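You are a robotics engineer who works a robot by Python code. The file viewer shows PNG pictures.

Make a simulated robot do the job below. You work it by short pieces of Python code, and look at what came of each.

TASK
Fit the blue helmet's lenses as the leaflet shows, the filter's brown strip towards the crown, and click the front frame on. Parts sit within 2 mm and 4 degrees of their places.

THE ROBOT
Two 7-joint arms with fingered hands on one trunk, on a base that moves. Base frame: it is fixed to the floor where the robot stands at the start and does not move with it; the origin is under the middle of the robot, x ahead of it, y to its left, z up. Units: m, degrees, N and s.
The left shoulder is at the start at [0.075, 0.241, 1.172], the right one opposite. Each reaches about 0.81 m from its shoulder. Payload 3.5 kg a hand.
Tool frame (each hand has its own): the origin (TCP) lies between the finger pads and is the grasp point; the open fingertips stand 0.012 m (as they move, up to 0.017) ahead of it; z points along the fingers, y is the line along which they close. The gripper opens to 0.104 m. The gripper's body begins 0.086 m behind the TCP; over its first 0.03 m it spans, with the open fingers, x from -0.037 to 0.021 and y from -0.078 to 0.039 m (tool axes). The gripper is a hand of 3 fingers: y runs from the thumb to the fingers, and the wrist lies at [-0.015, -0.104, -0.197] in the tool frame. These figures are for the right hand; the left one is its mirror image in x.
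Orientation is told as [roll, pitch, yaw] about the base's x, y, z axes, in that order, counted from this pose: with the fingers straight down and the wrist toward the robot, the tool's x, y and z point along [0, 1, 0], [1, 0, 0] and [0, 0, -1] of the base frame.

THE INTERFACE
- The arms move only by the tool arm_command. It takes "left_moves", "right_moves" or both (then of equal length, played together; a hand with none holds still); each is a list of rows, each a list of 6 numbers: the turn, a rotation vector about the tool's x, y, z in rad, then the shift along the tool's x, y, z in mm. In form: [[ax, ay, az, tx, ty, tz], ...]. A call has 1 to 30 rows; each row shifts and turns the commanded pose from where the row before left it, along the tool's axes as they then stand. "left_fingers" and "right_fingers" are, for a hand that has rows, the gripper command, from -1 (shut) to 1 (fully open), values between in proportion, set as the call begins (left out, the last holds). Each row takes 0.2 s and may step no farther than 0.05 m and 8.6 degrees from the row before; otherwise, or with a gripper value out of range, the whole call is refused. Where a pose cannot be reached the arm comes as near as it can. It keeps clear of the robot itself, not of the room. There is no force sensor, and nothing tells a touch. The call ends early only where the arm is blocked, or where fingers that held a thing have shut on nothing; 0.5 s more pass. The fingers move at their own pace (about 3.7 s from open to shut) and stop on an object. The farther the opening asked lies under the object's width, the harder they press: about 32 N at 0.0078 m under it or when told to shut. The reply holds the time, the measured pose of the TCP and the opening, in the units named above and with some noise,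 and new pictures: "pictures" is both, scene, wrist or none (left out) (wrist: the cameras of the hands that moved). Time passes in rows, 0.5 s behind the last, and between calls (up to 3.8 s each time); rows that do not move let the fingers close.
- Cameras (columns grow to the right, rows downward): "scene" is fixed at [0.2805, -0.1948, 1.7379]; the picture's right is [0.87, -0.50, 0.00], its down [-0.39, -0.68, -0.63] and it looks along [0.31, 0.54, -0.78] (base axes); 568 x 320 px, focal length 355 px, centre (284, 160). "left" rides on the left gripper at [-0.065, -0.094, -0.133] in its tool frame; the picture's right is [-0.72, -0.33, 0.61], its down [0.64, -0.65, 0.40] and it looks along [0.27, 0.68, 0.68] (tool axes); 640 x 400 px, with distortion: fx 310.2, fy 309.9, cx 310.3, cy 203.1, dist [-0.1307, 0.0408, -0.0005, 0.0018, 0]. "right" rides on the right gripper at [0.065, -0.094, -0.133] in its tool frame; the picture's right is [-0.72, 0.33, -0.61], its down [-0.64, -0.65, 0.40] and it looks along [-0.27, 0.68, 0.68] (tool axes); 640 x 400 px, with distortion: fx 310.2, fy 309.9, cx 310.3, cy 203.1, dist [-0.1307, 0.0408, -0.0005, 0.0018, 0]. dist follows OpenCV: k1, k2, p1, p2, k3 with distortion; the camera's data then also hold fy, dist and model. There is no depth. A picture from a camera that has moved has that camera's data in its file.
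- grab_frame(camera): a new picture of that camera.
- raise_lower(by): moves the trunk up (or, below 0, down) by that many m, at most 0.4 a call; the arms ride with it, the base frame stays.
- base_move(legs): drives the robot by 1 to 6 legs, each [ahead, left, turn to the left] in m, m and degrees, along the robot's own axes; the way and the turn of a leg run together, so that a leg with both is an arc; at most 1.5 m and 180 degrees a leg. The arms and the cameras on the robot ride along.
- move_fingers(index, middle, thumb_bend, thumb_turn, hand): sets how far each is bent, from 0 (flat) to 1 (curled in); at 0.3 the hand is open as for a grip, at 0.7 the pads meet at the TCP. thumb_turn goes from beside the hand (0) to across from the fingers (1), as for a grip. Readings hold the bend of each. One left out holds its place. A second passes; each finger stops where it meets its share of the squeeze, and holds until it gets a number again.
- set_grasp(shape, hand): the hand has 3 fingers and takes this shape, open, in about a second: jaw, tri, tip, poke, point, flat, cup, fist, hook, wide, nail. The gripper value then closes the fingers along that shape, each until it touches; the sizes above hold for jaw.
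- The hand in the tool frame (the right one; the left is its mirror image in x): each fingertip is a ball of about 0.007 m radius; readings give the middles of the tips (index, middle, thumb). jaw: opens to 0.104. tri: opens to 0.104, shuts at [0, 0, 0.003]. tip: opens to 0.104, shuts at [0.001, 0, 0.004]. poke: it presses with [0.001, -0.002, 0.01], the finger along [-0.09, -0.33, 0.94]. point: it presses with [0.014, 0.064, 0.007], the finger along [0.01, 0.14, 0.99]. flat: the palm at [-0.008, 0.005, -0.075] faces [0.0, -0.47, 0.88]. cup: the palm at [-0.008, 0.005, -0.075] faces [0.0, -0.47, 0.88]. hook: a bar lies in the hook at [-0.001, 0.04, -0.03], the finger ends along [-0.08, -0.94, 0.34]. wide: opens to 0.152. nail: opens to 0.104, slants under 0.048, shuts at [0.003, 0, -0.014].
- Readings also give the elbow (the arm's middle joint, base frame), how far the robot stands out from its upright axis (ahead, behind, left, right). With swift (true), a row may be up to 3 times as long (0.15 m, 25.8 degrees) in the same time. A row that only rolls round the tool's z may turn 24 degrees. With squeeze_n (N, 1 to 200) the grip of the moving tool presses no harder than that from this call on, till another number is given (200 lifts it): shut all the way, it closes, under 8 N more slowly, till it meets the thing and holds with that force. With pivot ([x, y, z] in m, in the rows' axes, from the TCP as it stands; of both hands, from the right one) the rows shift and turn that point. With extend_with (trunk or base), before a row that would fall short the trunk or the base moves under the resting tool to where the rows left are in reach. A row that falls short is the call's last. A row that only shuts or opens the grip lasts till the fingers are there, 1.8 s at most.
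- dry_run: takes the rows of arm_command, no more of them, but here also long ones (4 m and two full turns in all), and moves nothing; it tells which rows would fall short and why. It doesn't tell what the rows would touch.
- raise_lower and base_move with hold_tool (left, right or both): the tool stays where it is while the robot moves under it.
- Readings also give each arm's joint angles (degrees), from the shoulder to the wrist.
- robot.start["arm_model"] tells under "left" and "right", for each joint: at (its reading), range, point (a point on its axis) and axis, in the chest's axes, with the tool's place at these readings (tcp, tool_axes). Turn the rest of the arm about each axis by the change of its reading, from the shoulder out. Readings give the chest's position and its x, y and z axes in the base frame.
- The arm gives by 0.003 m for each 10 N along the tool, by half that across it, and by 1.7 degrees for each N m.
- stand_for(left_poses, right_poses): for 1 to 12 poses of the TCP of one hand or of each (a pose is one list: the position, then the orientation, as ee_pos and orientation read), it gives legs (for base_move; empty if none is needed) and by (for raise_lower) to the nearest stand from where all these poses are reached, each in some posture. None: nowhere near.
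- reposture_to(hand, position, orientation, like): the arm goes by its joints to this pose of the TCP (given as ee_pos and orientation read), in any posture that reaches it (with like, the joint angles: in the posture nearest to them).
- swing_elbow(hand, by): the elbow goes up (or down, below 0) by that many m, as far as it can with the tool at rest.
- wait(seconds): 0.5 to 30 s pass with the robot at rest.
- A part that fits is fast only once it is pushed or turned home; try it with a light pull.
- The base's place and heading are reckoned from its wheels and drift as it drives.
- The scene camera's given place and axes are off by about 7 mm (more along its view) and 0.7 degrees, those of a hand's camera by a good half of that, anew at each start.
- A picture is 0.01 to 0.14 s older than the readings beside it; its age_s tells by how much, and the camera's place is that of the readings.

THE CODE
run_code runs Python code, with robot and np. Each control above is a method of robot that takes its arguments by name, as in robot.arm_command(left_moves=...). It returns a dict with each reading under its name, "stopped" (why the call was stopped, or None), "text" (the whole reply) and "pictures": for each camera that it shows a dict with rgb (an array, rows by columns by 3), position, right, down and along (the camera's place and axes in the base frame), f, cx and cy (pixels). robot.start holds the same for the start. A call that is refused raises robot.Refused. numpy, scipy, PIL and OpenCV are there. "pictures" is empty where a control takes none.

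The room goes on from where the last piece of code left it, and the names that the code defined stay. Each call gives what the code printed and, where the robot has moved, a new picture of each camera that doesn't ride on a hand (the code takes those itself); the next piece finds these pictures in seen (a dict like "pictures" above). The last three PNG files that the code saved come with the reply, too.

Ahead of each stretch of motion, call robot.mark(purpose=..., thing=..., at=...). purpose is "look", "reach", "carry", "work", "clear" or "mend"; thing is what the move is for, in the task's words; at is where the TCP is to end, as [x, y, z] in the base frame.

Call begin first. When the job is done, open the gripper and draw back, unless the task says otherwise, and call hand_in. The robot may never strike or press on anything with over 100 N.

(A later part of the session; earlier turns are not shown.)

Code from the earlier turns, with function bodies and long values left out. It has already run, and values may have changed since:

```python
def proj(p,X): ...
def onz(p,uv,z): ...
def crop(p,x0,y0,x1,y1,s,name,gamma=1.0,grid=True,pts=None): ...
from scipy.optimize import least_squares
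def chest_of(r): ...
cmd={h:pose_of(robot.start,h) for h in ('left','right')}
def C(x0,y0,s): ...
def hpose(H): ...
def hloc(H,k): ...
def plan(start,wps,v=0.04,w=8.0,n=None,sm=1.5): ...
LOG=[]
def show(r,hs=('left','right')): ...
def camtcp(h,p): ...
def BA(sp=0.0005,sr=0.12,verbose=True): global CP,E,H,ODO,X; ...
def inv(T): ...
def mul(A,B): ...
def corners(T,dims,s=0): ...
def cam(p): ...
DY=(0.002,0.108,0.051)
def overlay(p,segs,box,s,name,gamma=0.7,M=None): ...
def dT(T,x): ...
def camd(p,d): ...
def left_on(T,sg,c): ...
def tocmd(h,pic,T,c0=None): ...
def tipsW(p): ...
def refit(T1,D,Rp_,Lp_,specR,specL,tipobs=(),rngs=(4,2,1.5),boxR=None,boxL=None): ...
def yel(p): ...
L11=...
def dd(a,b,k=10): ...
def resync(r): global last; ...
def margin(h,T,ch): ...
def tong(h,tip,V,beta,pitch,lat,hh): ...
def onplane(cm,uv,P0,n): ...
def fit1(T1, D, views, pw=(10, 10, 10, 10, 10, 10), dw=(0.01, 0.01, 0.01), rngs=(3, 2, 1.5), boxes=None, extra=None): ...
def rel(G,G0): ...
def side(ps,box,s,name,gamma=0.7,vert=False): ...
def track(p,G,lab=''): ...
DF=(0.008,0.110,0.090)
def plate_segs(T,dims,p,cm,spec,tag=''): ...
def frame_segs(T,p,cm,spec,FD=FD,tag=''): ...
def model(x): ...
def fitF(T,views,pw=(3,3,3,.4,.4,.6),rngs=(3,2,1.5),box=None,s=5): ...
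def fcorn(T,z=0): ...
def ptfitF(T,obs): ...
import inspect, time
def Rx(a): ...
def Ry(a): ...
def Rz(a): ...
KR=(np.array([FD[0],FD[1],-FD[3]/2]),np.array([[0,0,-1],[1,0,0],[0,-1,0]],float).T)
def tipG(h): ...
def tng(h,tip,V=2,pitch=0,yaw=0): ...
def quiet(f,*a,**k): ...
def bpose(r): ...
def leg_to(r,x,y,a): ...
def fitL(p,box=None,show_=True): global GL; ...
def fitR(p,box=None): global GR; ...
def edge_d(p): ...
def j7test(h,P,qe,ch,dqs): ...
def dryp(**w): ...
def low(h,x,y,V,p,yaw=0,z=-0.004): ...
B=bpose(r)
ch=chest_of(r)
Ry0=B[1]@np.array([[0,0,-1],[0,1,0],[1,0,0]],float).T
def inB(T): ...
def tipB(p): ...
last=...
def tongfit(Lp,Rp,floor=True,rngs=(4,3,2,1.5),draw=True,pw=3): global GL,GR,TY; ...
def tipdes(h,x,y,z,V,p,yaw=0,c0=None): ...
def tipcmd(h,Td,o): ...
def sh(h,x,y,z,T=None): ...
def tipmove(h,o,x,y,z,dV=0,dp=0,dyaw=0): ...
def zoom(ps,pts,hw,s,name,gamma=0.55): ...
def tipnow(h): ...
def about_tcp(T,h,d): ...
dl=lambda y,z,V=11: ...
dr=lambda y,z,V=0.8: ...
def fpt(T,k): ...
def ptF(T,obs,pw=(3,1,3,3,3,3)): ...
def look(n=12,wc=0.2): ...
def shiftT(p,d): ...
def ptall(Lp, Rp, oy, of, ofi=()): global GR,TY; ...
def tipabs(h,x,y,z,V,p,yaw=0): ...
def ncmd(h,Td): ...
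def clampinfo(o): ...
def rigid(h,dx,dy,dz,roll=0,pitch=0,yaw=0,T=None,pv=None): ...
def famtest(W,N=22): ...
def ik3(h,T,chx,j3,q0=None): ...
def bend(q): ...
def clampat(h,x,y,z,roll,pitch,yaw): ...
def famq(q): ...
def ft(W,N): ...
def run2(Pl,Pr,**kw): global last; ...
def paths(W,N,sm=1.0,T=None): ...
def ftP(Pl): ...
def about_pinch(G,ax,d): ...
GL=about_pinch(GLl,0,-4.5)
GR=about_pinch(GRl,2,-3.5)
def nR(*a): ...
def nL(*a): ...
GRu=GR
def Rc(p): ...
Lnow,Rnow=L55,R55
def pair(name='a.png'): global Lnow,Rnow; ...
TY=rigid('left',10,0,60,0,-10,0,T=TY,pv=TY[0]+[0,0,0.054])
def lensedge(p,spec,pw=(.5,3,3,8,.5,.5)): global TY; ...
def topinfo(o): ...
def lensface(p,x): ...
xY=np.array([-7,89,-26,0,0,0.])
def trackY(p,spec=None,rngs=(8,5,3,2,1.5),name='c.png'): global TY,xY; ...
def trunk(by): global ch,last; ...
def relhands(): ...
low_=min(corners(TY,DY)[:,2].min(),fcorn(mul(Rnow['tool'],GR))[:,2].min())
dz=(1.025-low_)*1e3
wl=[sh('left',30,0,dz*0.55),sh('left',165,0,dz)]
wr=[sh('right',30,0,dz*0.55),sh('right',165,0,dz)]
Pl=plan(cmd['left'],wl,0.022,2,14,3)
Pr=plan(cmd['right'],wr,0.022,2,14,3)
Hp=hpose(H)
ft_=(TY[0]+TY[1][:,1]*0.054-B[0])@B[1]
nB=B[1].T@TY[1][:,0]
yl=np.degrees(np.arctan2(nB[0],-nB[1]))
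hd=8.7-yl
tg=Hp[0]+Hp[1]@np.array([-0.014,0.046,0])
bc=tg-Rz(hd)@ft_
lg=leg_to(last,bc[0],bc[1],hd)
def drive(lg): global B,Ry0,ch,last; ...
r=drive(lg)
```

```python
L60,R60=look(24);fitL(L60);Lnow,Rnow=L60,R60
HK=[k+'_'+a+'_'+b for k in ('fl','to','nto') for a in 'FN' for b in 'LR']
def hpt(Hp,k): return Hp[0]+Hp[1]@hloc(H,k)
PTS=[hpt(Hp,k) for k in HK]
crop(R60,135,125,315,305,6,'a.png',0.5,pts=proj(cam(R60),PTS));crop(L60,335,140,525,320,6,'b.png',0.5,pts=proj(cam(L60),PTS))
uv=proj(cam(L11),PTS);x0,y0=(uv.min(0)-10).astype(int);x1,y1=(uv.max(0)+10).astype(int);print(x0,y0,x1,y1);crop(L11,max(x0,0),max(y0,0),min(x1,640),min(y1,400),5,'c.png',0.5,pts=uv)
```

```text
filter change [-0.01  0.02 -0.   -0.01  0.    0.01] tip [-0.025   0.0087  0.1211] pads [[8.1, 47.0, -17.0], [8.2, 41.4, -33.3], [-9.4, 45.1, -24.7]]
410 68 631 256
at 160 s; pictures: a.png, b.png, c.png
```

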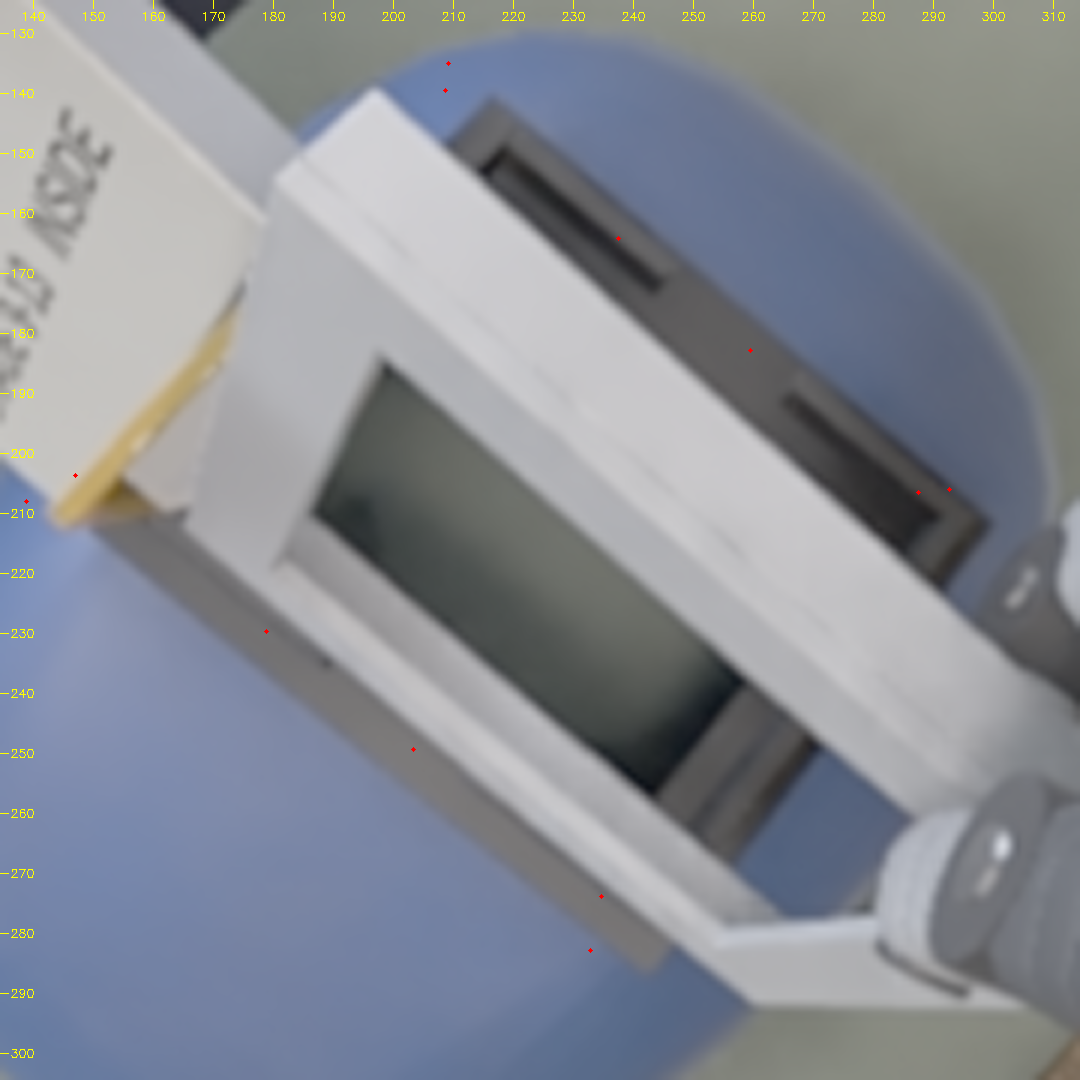

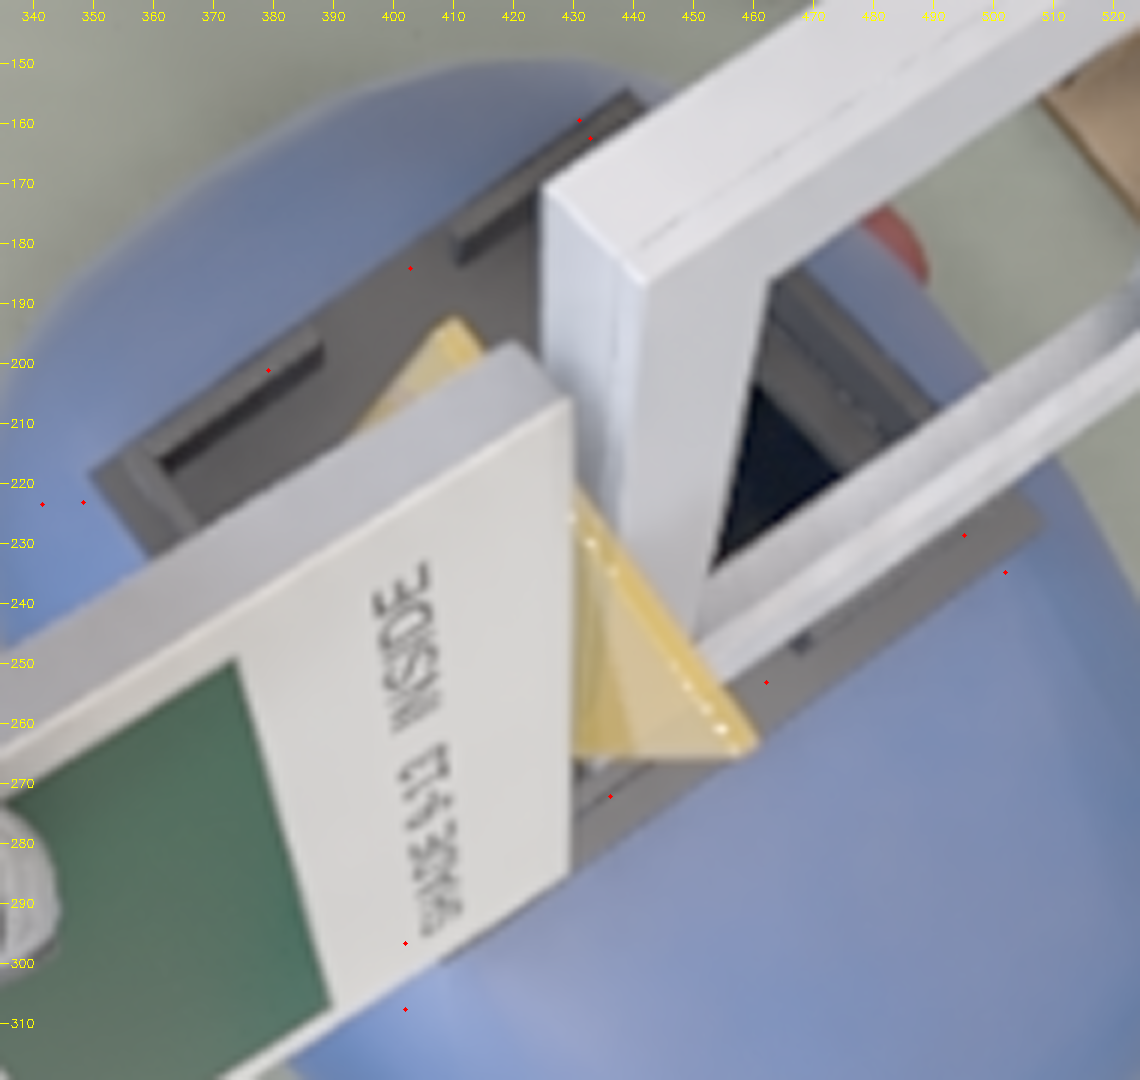

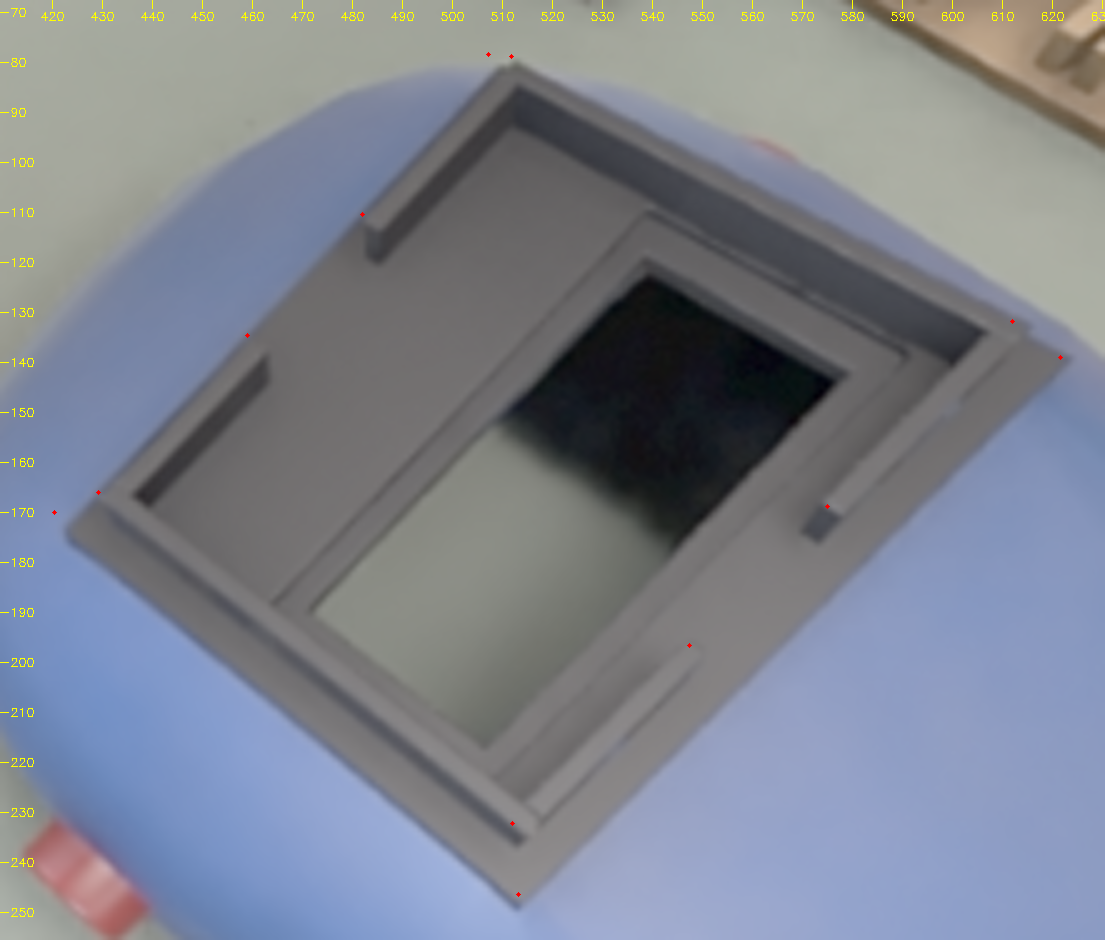

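```python
HD=dict(ix=45.5,iy=55.5,t=4.3,h=14,nw=16.5,fx=57.6,fy=66,r1=12,r0=-40,ry=54.4,w1=6,w0=-34,wy=48,rd=2)
def hl(k,D=None):
    D=HD if D is None else D;kind,fn,lr=k.split('_');sx=1 if fn=='F' else -1;sy=1 if lr=='L' else -1;ix,iy,t,h,nw=[D[a] for a in ('ix','iy','t','h','nw')]
    return np.array({'to':(sx*(ix+t),sy*(iy+t),h),'bo':(sx*(ix+t),sy*(iy+t),0),'ti':(sx*ix,sy*iy,h),'bi':(sx*ix,sy*iy,0),'nto':(sx*(ix+t),sy*nw,h),'nbo':(sx*(ix+t),sy*nw,0),'nti':(sx*ix,sy*nw,h),'nbi':(sx*ix,sy*nw,0),'fl':(sx*D['fx'],sy*D['fy'],0),'re':(D['r1'] if sx>0 else D['r0'],sy*D['ry'],0),'wi':(D['w1'] if sx>0 else D['w0'],sy*D['wy'],-D['rd'])}[kind],float)/1e3
def ob(c,**k): return [(a,np.array(c(*b))) for a,b in k.items()]
o11=ob(C(410,68,5),fl_F_L=(64,533),fl_N_L=(519,905),fl_N_R=(1071,358),ti_F_L=(130,495),ti_F_R=(516,83),bi_F_R=(513,125),ti_N_R=(986,332),ti_N_L=(527,806),to_N_R=(1030,327),to_N_L=(527,838),bo_N_L=(518,847),to_F_L=(100,497),to_F_R=(514,61),nti_F_L=(268,354),nbi_F_L=(270,380),nti_F_R=(380,232),nbi_F_R=(379,265),nto_F_R=(365,222),nti_N_R=(820,505),nto_N_R=(841,516),nbo_N_R=(820,543),nbi_N_R=(800,530),re_F_R=(648,207),re_N_R=(912,354),wi_F_R=(646,256),wi_N_R=(851,373),wi_F_L=(307,611),wi_N_L=(485,752))
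oL=ob(C(335,140,6),fl_F_L=(86,473),ti_F_L=(158,462),nti_F_L=(321,342),nbi_F_L=(325,361),nti_F_R=(461,242),nbi_F_R=(459,268),nto_F_R=(448,228),to_F_R=(628,86),fl_N_R=(1046,523))
oR=ob(C(135,125,6),fl_F_L=(492,93),ti_F_L=(507,145),nti_F_L=(668,281),nbi_F_L=(657,296),nti_F_R=(791,390),nbi_F_R=(779,402),ti_F_R=(941,516),fl_F_R=(992,523),fl_N_R=(649,976))
keys=list(HD);d0=np.array([HD[k] for k in keys],float);sdp=np.array([.4,.4]+[3]*11+[.2])
Hlev=(Hp[0],Rz(8.7))
def f(x):
    D=dict(zip(keys,d0+x[18:]));A=dT(Hlev,x[:6]);Bq=dT(Hlev,x[6:12]);o=[]
    for T,cm,obs in ((A,cam(L11),o11),(Bq,cam(L60),oL),(Bq,camd(R60,x[12:18]),oR)):
        o+=[(proj(cm,T[0]+T[1]@hl(k,D))[0]-u)/0.5 for k,u in obs]
    return np.concatenate(o+[x[18:]/sdp,x[3:5]/0.7,x[9:11]/0.4,x[12:15]/1.5,x[15:18]/.3])
s=least_squares(f,np.zeros(32),loss='soft_l1');print(s.x[:18].round(1),np.abs(s.fun).max(),np.sqrt(np.mean(s.fun**2)))
HD=dict(zip(keys,(d0+s.x[18:]).round(2).tolist()));print(HD);Hp=dT(Hlev,s.x[6:12]);print(Hp[0])
def inH(X): return ((np.array(X)-Hp[0])@Hp[1]*1e3).round(1)
trackY(L60);print('lens corners',inH(corners(TY,DY)),'\nfilter',inH(corners(mul(L60['tool'],GL),DF)))
c=C(135,125,6);c2=C(335,140,6);TYk=TY
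o=ptall(L60,R60,[('R',2,-1,c(48,517)),('L',2,1,c2(762,742)),('L',1,1,c2(456,315))],
 [('R','FRt',c(273,180)),('R','FRb',c(376,86)),('R','NLt',c(752,1006)),('R','FRi',c(383,358)),('R','FLi',c(270,570)),('R','FLt',c(183,525)),('R','NLi',c(718,935)),('L','FRi',c2(768,283)),('L','FRt',c2(645,288)),('L','FRb',c2(542,188))],[(0,-1,c(268,228))]);TY=TYk
print('frame',inH(fcorn(mul(o['right'],inv(KR)),-0.006)),rel(GR,GRu))
```

```text
[ -2.4   0.8   0.5  -0.   -0.2   0.2   1.7 -11.2  -0.6  -0.   -0.2  -0.2  -0.2   0.2  -0.   -0.1  -0.   -0.1] 3.6802312197414153 0.7753061128385138
{'ix': 45.64, 'iy': 55.41, 't': 3.9, 'h': 14.38, 'nw': 16.24, 'fx': 56.4, 'fy': 66.59, 'r1': 13.91, 'r0': -38.44, 'ry': 54.23, 'w1': 8.56, 'w0': -33.01, 'wy': 47.67, 'rd': 2.17}
[0.5743 0.5235 0.9734]
right:4/-0.02/0.10 right:19/0.01/0.10 bot:13/-0.03/0.14 top:5/-0.21/0.33
lens top mid x,s / turn [ -6.   86.1 -29.4  -1.8  -0.2  -0.6] [0.5 0.8 0.7 0.7 0.7 0.3] (array([0.4854, 0.0622, 1.0835]), array([-83.9, -13.4,  -2.8]))
lens corners [[ 13.6  45.5  63.8]
 [-11.4  34.8 168.3]
 [-61.   36.5 156.6]
 [-36.   47.2  52.1]] 
filter [[-23.8  34.2 183.8]
 [-54.1  48.9  79.1]
 [-52.8 138.1  91.2]
 [-22.5 123.4 195.9]]
res [-0.2  0.  -0.1 -0.3  0.1  0.2  0.   0.  -0.4  0.7  0.6 -0.9 -0.2 -0.5  0.3  0.4 -0.  -0.2 -0.9  0.9 -0.  -0.3 -0.5 -0.5  0.4  0.2  1.  -0.4] 
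 cam [-0.9  1.   2.2 -0.   0.   0. ] frame change [-1.8 -0.6 -0.7 -0.4  0.4  1.1]
lens (array([0.4875, 0.0454, 1.0857]), array([-102.1,  -16.6,   -1.7])) ends [array([ 502.2,   33.7, 1035.1]), array([ 472.8,   57.2, 1136.3])]
left tip [ 455.2   70.5 1052.3] [ 8.  15.8  0.6]
right tip [ 466.    60.4 1052.8] [ 3.3  8.6 -1.4]
frame [[-43.1  38.9  79.5]
 [-23.5  31.3 206.8]
 [-25.6 -77.5 200.6]
 [-45.1 -69.9  73.3]] [-8.24  2.5  -2.01 -0.71  1.3   7.03]
at 160 s; pictures: c.png
```

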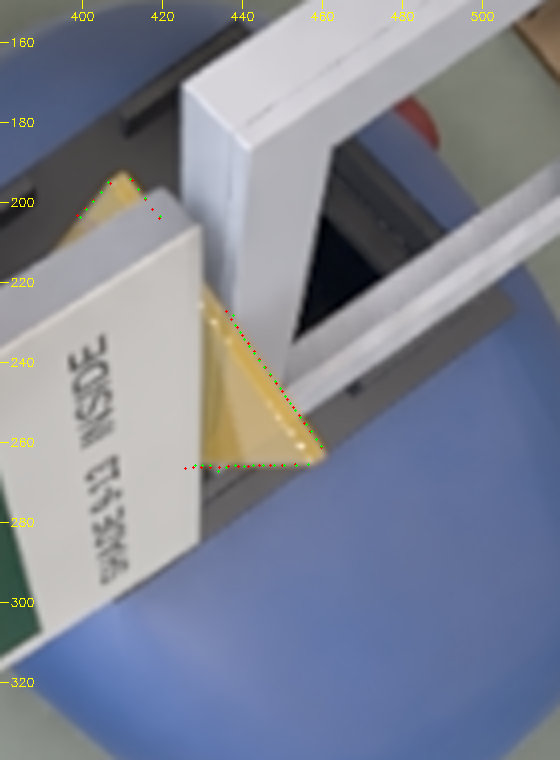

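```python
piv=corners(TY,DY)[3];d=B[1].T@(Hp[0]+Hp[1]@np.array([-37.0,51.0,4])/1e3-piv)*1e3;print(d)
Pl,Pr=paths([(d[0],d[1],d[2]*0.6,-3,0,0.6),(d[0],d[1],d[2],-3,0,0.6)],7,1.5,[3,5.5])
robot.mark(purpose='carry',thing='yellow inner lens',at=Pl[-1][0].tolist())
r=run2(Pl,Pr)
def hsegs(Hq,p,cm,names):
    return [(a+b,p,cm,Hq[0]+Hq[1]@(hl(a)+t0*(hl(b)-hl(a))),Hq[0]+Hq[1]@(hl(a)+t1*(hl(b)-hl(a)))) for a,b,t0,t1 in names]
HALL=[(k+a,k+b,0,1) for k in ('fl','re','wi') for a,b in (('_F_L','_F_R'),('_F_R','_N_R'),('_N_R','_N_L'),('_N_L','_F_L'))]+[(k+'_F_'+s_,k+'_N_'+s_,0,1) for k in ('ti','to') for s_ in 'LR']+[(k+'_'+a+'_'+s_,'n'+k+'_'+a+'_'+s_,0,1) for k in ('ti','to') for s_ in 'LR' for a in 'FN']
def hbox(p,m=12):
    uv=proj(cam(p),[Hp[0]+Hp[1]@hl(k) for k in HK]);a=np.maximum(uv.min(0)-m,0).astype(int);b=np.minimum(uv.max(0)+m,(640,400)).astype(int);return (a[0],a[1],b[0],b[1])
def hview(p,name,s=5,extra=(),names=None): 
    bx=hbox(p);print(name,bx);overlay(p,hsegs(Hp,p,cam(p),HALL if names is None else names)+list(extra),bx,s,name,gamma=0.5)
if r:
    L61,R61=look(20);fitL(L61);trackY(L61);print(inH(corners(TY,DY)));hview(R61,'a.png');hview(L61,'b.png')
```

```text
[ -0.8149   3.7509 -48.1319]
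t 161.8 stopped None
  left [0.5336 0.6343 1.1085] [-18.9, 17.7, 2.4] err mm [1.4 2.7 1.1] deg [ 0.3 -0.  -0.5] w 0.0015 q [27.8, 12.2, -23.0, 73.2, 32.2, -72.3, 18.6] 
    tips [[-0.005, 0.0071, 0.0031], [0.0121, 0.0054, 0.0023], [0.0011, -0.0111, 0.0032]] bend [0.7, 0.71, 0.68, 1.0]
  right [0.5521 0.4781 1.1265] [3.0, 24.5, 11.4] err mm [ 1.7 -1.1 -0.8] deg [-0.6 -0.  -0.3] w 0.0 q [43.1, -1.2, -46.1, 59.7, 23.2, -81.3, 39.0] 
    tips [[0.0058, 0.0053, 0.0035], [-0.0107, 0.005, 0.0048], [-0.0004, -0.0072, 0.0017]] bend [0.71, 0.71, 0.68, 1.0]
filter change [-0.29  0.39  1.22 -1.44 -0.63 -0.16] tip [-0.0281  0.008   0.1206] pads [[8.1, 47.1, -17.1], [8.0, 41.9, -33.5], [-9.5, 45.3, -24.7]]
right:6/0.09/0.05 right:20/-0.08/0.01 bot:14/0.00/0.09 top:5/0.01/0.01
lens top mid x,s / turn [ -6.2  87.2 -27.8  -0.4  -0.   -0.2] [0.5 0.8 0.5 0.6 0.5 0.3] (array([0.483 , 0.0701, 1.0378]), array([-87.2, -11.6,  -1.9]))
[[  9.4  50.8  16.7]
 [-12.1  45.9 122.5]
 [-62.1  46.9 112.4]
 [-40.6  51.8   6.6]]
a.png (np.int64(130), np.int64(113), np.int64(325), np.int64(304))
b.png (np.int64(332), np.int64(120), np.int64(538), np.int64(305))
at 162 s; pictures: scene, c.png, a.png, b.png
```

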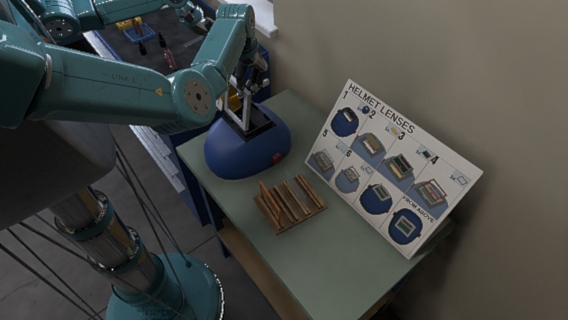

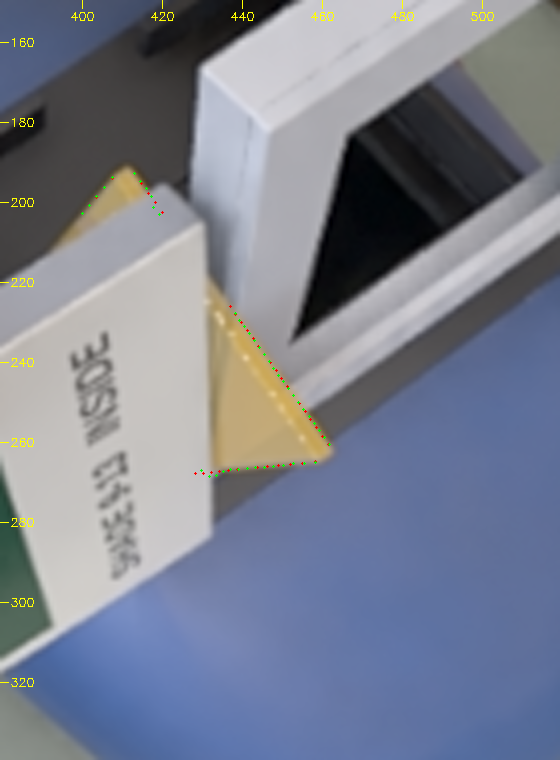

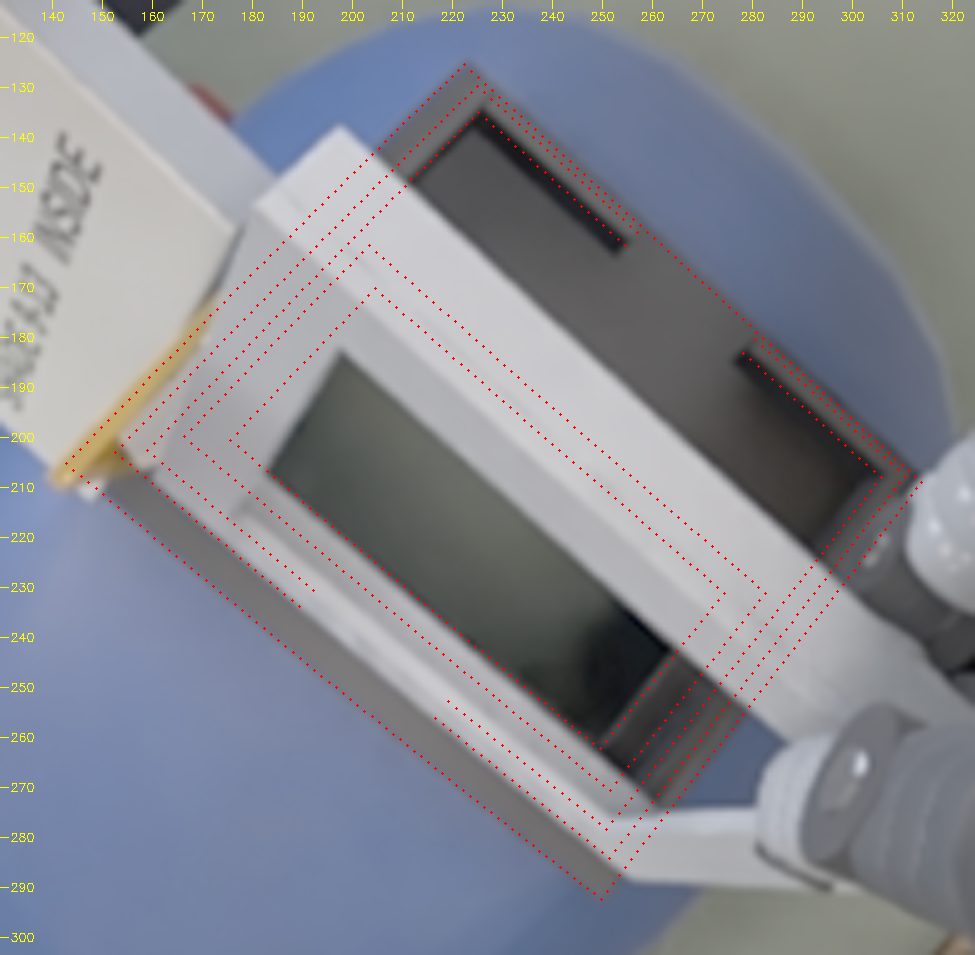

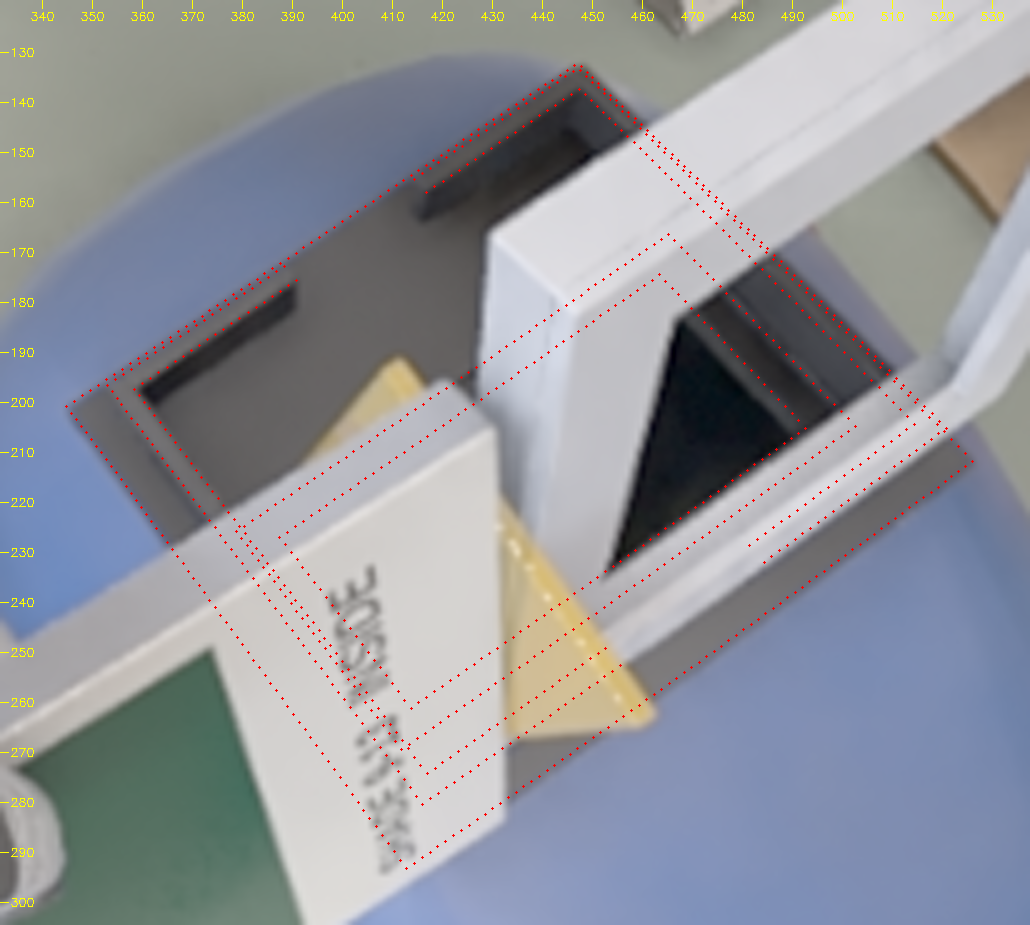

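```python
piv=corners(TY,DY)[3]
def hb(x,y,z): return tuple(B[1].T@Hp[1]@np.array([x,y,z],float))
Pl,Pr=paths([hb(3.5,-0.3,-4)+(0,0,0.5),hb(3.5,-0.3,-10)+(0,0,0.8),hb(15,-0.3,-11.8)+(0,0,0.8),hb(24.5,-0.3,-14)+(0,0,0.8)],9,1.0,[1.5,3.5,6,8])
robot.mark(purpose='carry',thing='yellow inner lens',at=Pl[-1][0].tolist())
r=run2(Pl,Pr)
if r:
    L62,R62=look(20);fitL(L62);xY[2]=-17;trackY(L62,rngs=(12,8,5,3,2));print(inH(corners(TY,DY)));hview(R62,'a.png');hview(L62,'b.png')
```

```text
t 164.0 stopped None
  left [0.5573 0.6373 1.0943] [-18.6, 17.7, 3.6] err mm [1.7 2.2 0.8] deg [ 0.6  0.  -0.2] w 0.0015 q [33.1, 11.6, -26.7, 62.4, 34.7, -66.2, 17.8] 
    tips [[-0.005, 0.0071, 0.0031], [0.0107, 0.007, 0.0032], [0.0011, -0.0111, 0.0032]] bend [0.7, 0.7, 0.68, 1.0]
  right [0.5775 0.481  1.1132] [3.0, 24.3, 12.5] err mm [ 1.6 -1.9 -0.2] deg [-0.5 -0.3  0. ] w 0.0 q [51.6, -2.7, -56.4, 44.2, 34.3, -70.9, 37.9] 
    tips [[0.0058, 0.0053, 0.0035], [-0.0112, 0.0049, 0.0031], [0.0, -0.008, 0.0019]] bend [0.71, 0.71, 0.68, 1.0]
filter change [-0.46  0.05  1.26 -0.94 -1.06 -0.34] tip [-0.0305  0.0066  0.1207] pads [[7.9, 47.4, -17.8], [9.0, 42.1, -32.5], [-9.8, 45.6, -25.0]]
right:3/0.00/0.00 right:22/-0.09/0.10 bot:14/-0.00/0.00 top:6/-0.02/0.05
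lens top mid x,s / turn [ -7.4  90.4 -20.5   0.    1.4  -0. ] [0.4 0.8 0.3 0.8 0.4 0.3] (array([0.4996, 0.0689, 1.0271]), array([-87.5,  -4.1,  -0. ]))
[[ 19.4  50.7   1.7]
 [ 12.1  45.8 109.3]
 [-38.8  45.1 105.8]
 [-31.5  50.   -1.8]]
a.png (np.int64(107), np.int64(125), np.int64(315), np.int64(328))
b.png (np.int64(345), np.int64(129), np.int64(566), np.int64(328))
at 164 s; pictures: scene, c.png, a.png, b.png
```

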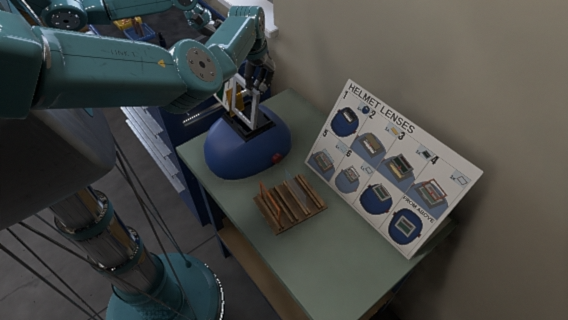

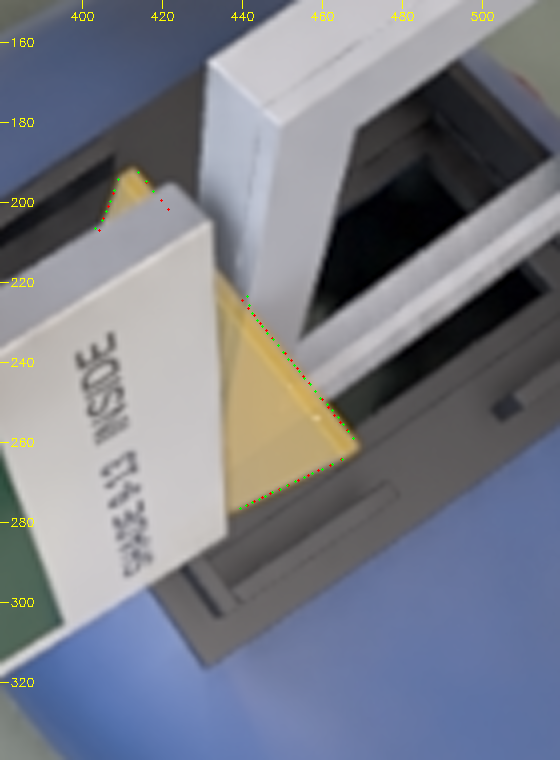

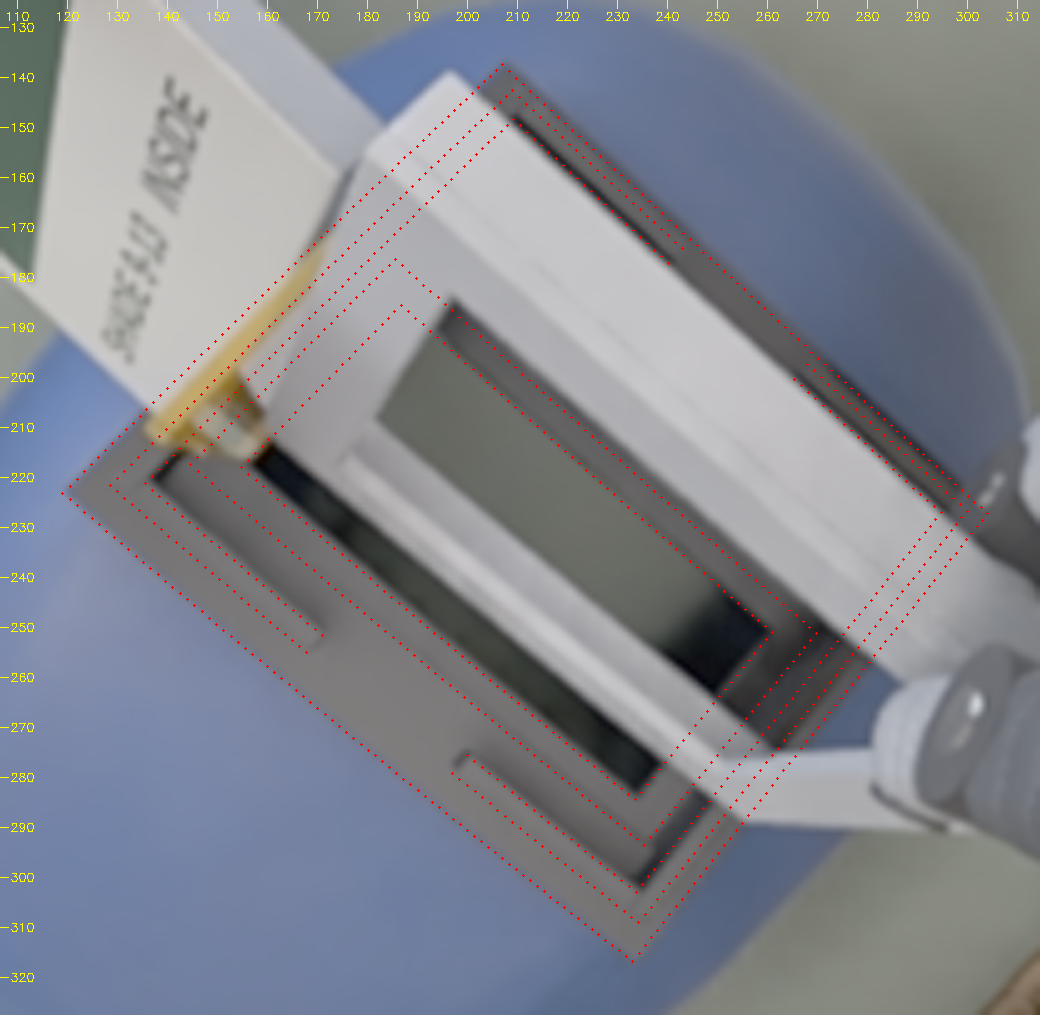

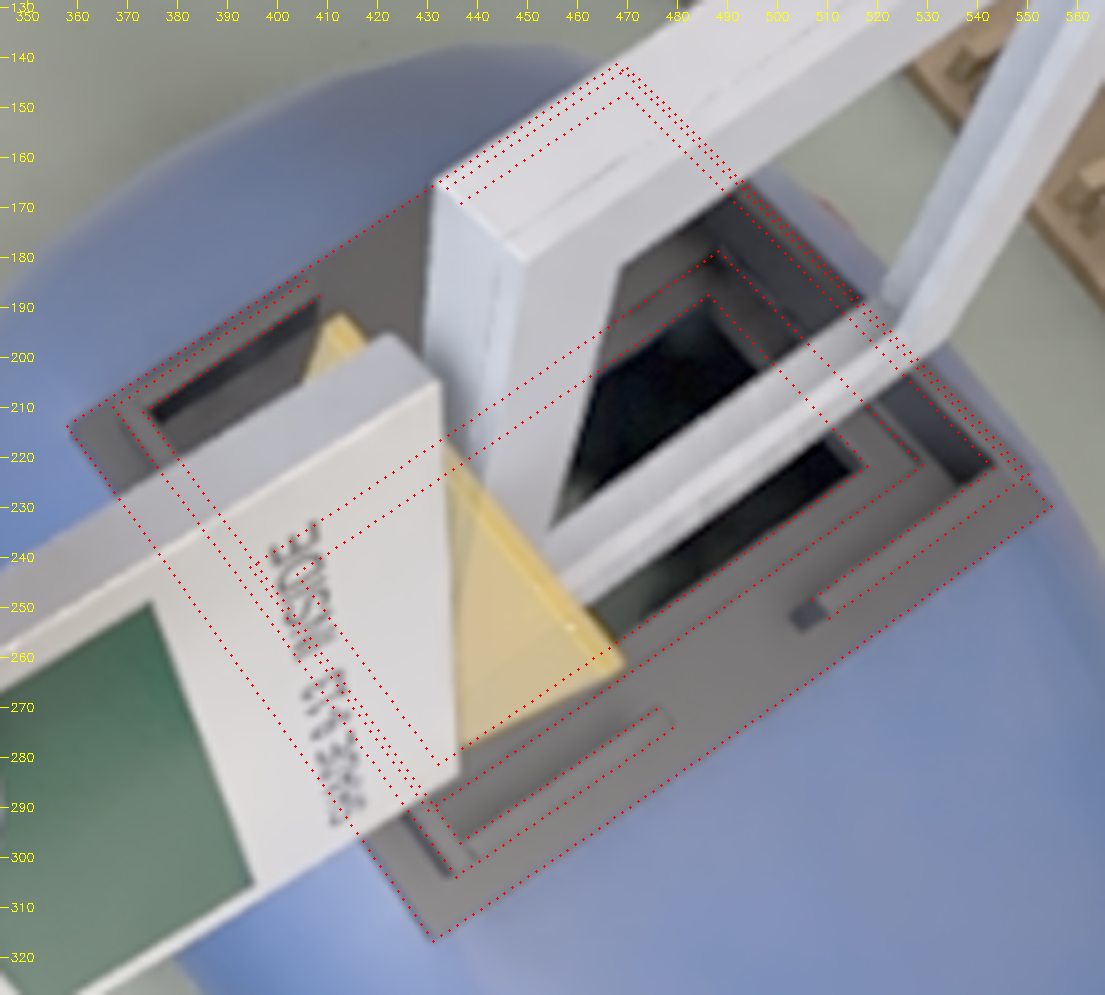

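```python
crop(R62,125,190,185,240,14,'d.png',0.5,pts=proj(cam(R62),corners(TY,DY,1)))
piv=corners(TY,DY)[3]
Pl,Pr=paths([hb(0,0.5,3.8)+(0,0,0),hb(-8.5,2.5,3.8)+(0,0,-0.3),hb(-8.5,2.5,0.8)+(0,0,-0.3)],6,0.8,[1.5,4,5.5])
robot.mark(purpose='carry',thing='yellow inner lens',at=Pl[-1][0].tolist())
r=run2(Pl,Pr)
if r:
    L63,R63=look(20);fitL(L63);trackY(L63,rngs=(8,5,3,2));print(inH(corners(TY,DY)))
    overlay(R63,hsegs(Hp,R63,cam(R63),HALL),(120,185,190,245),12,'a.png',gamma=0.5)
```

```text
t 165.5 stopped None
  left [0.5487 0.6374 1.0951] [-18.7, 17.6, 3.6] err mm [1.5 1.2 0.8] deg [ 0.5 -0.1  0.1] w 0.0015 q [31.4, 12.6, -26.5, 65.7, 34.5, -67.3, 18.8] 
    tips [[-0.005, 0.0071, 0.0031], [0.0107, 0.007, 0.0032], [0.0011, -0.0111, 0.0032]] bend [0.7, 0.7, 0.68, 1.0]
  right [0.5665 0.4834 1.115 ] [3.2, 24.7, 12.0] err mm [-0.2 -0.5  0.8] deg [-0.5  0.2 -0.2] w 0.0 q [51.7, -0.2, -61.1, 49.2, 37.5, -72.1, 42.2] 
    tips [[0.0058, 0.0053, 0.0035], [-0.0112, 0.0049, 0.0031], [0.0, -0.008, 0.0019]] bend [0.71, 0.71, 0.68, 1.0]
filter change [ 0.14  0.13  0.01 -0.01 -0.01  0.23] tip [-0.0305  0.007   0.1206] pads [[8.0, 47.2, -17.8], [9.0, 41.9, -32.5], [-9.7, 45.5, -25.0]]
right:4/0.01/0.00 right:20/-0.09/0.10 bot:14/-0.01/0.09 top:6/-0.00/0.01
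lens top mid x,s / turn [ -7.   89.3 -25.    0.2  -0.8   0.1] [0.4 0.8 0.4 0.6 0.5 0.3] (array([0.4963, 0.0701, 1.0278]), array([-87.9,  -8.7,  -2.3]))
[[ 20.2  50.1   5. ]
 [  4.   46.6 111.7]
 [-46.4  48.  104.1]
 [-30.2  51.5  -2.6]]
at 166 s; pictures: scene, d.png, c.png, a.png
```

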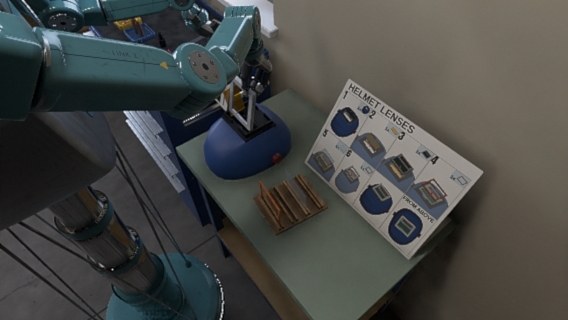

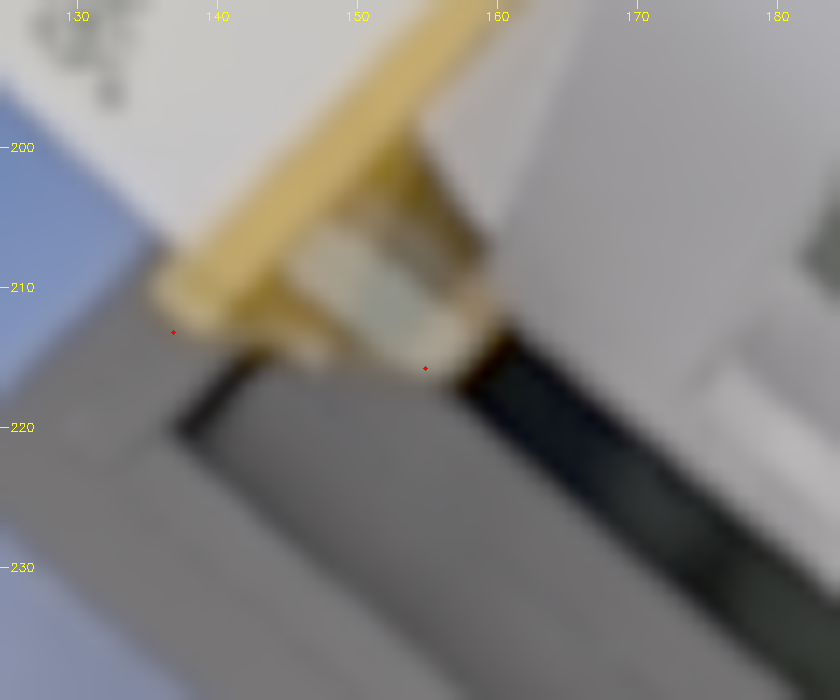

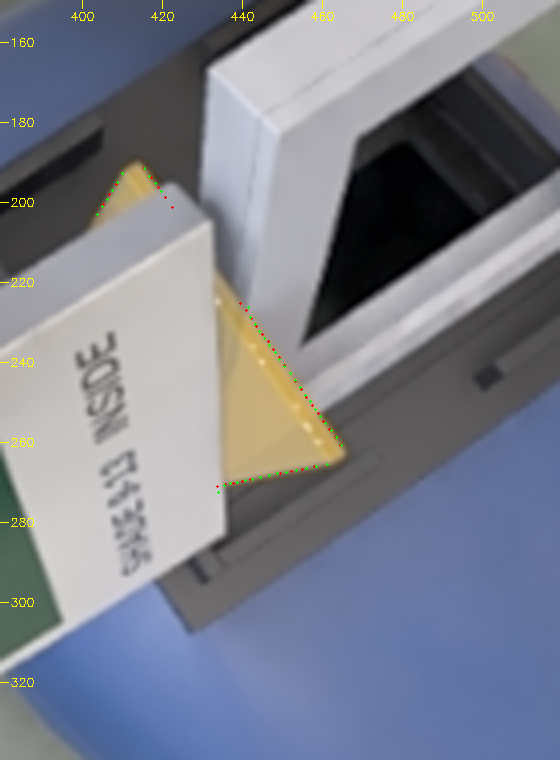

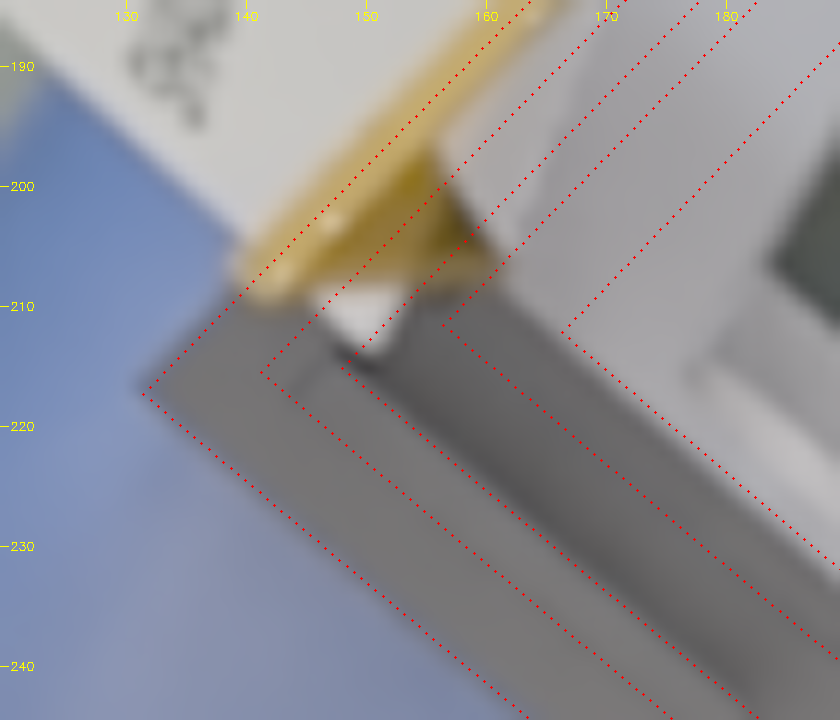

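```python
Pl,Pr=paths([hb(-1,0,7)+(0,0,0),hb(-9,0.3,7)+(0,0,0.8)],4,0.8,[1.8,3.5])
robot.mark(purpose='carry',thing='yellow inner lens',at=Pl[-1][0].tolist())
r=run2(Pl,Pr)
if r:
    L64,R64=look(20);fitL(L64);trackY(L64,rngs=(8,5,3,2));print(inH(corners(TY,DY)));hview(L64,'a.png')
```

```text
t 166.8 stopped None
  left [0.5399 0.6368 1.1022] [-18.4, 17.5, 4.3] err mm [2.6 1.5 1. ] deg [ 0.8 -0.2 -0.1] w 0.0015 q [29.3, 13.7, -26.4, 70.9, 33.5, -69.4, 21.3] 
    tips [[-0.005, 0.0071, 0.0031], [0.0107, 0.007, 0.0032], [0.0001, -0.0119, 0.0025]] bend [0.7, 0.7, 0.68, 1.0]
  right [0.5596 0.4818 1.1193] [3.1, 24.4, 12.8] err mm [ 0.7 -1.5 -1.8] deg [-0.5 -0.1 -0.2] w 0.0 q [50.8, 1.5, -61.3, 54.2, 37.0, -74.2, 43.6] 
    tips [[0.0058, 0.0053, 0.0035], [-0.0112, 0.0049, 0.0031], [0.0, -0.008, 0.0019]] bend [0.71, 0.71, 0.68, 1.0]
filter change [ 0.23 -0.2  -0.9   1.09  0.77  0.05] tip [-0.0283  0.0077  0.1209] pads [[8.0, 47.1, -17.6], [9.3, 41.5, -32.3], [-10.4, 46.3, -24.5]]
right:4/0.05/0.00 right:21/-0.09/0.08 bot:14/0.00/0.07 top:6/-0.02/0.01
lens top mid x,s / turn [ -6.6  88.5 -27.   -0.3   0.   -0. ] [0.4 0.8 0.5 0.6 0.5 0.3] (array([0.4901, 0.0722, 1.0326]), array([-86.6, -10.9,  -0.7]))
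[[ 15.9  54.2  11.1]
 [ -4.3  47.8 117. ]
 [-54.4  47.8 107.5]
 [-34.2  54.2   1.6]]
a.png (np.int64(340), np.int64(121), np.int64(551), np.int64(311))
at 167 s; pictures: scene, c.png, a.png
```

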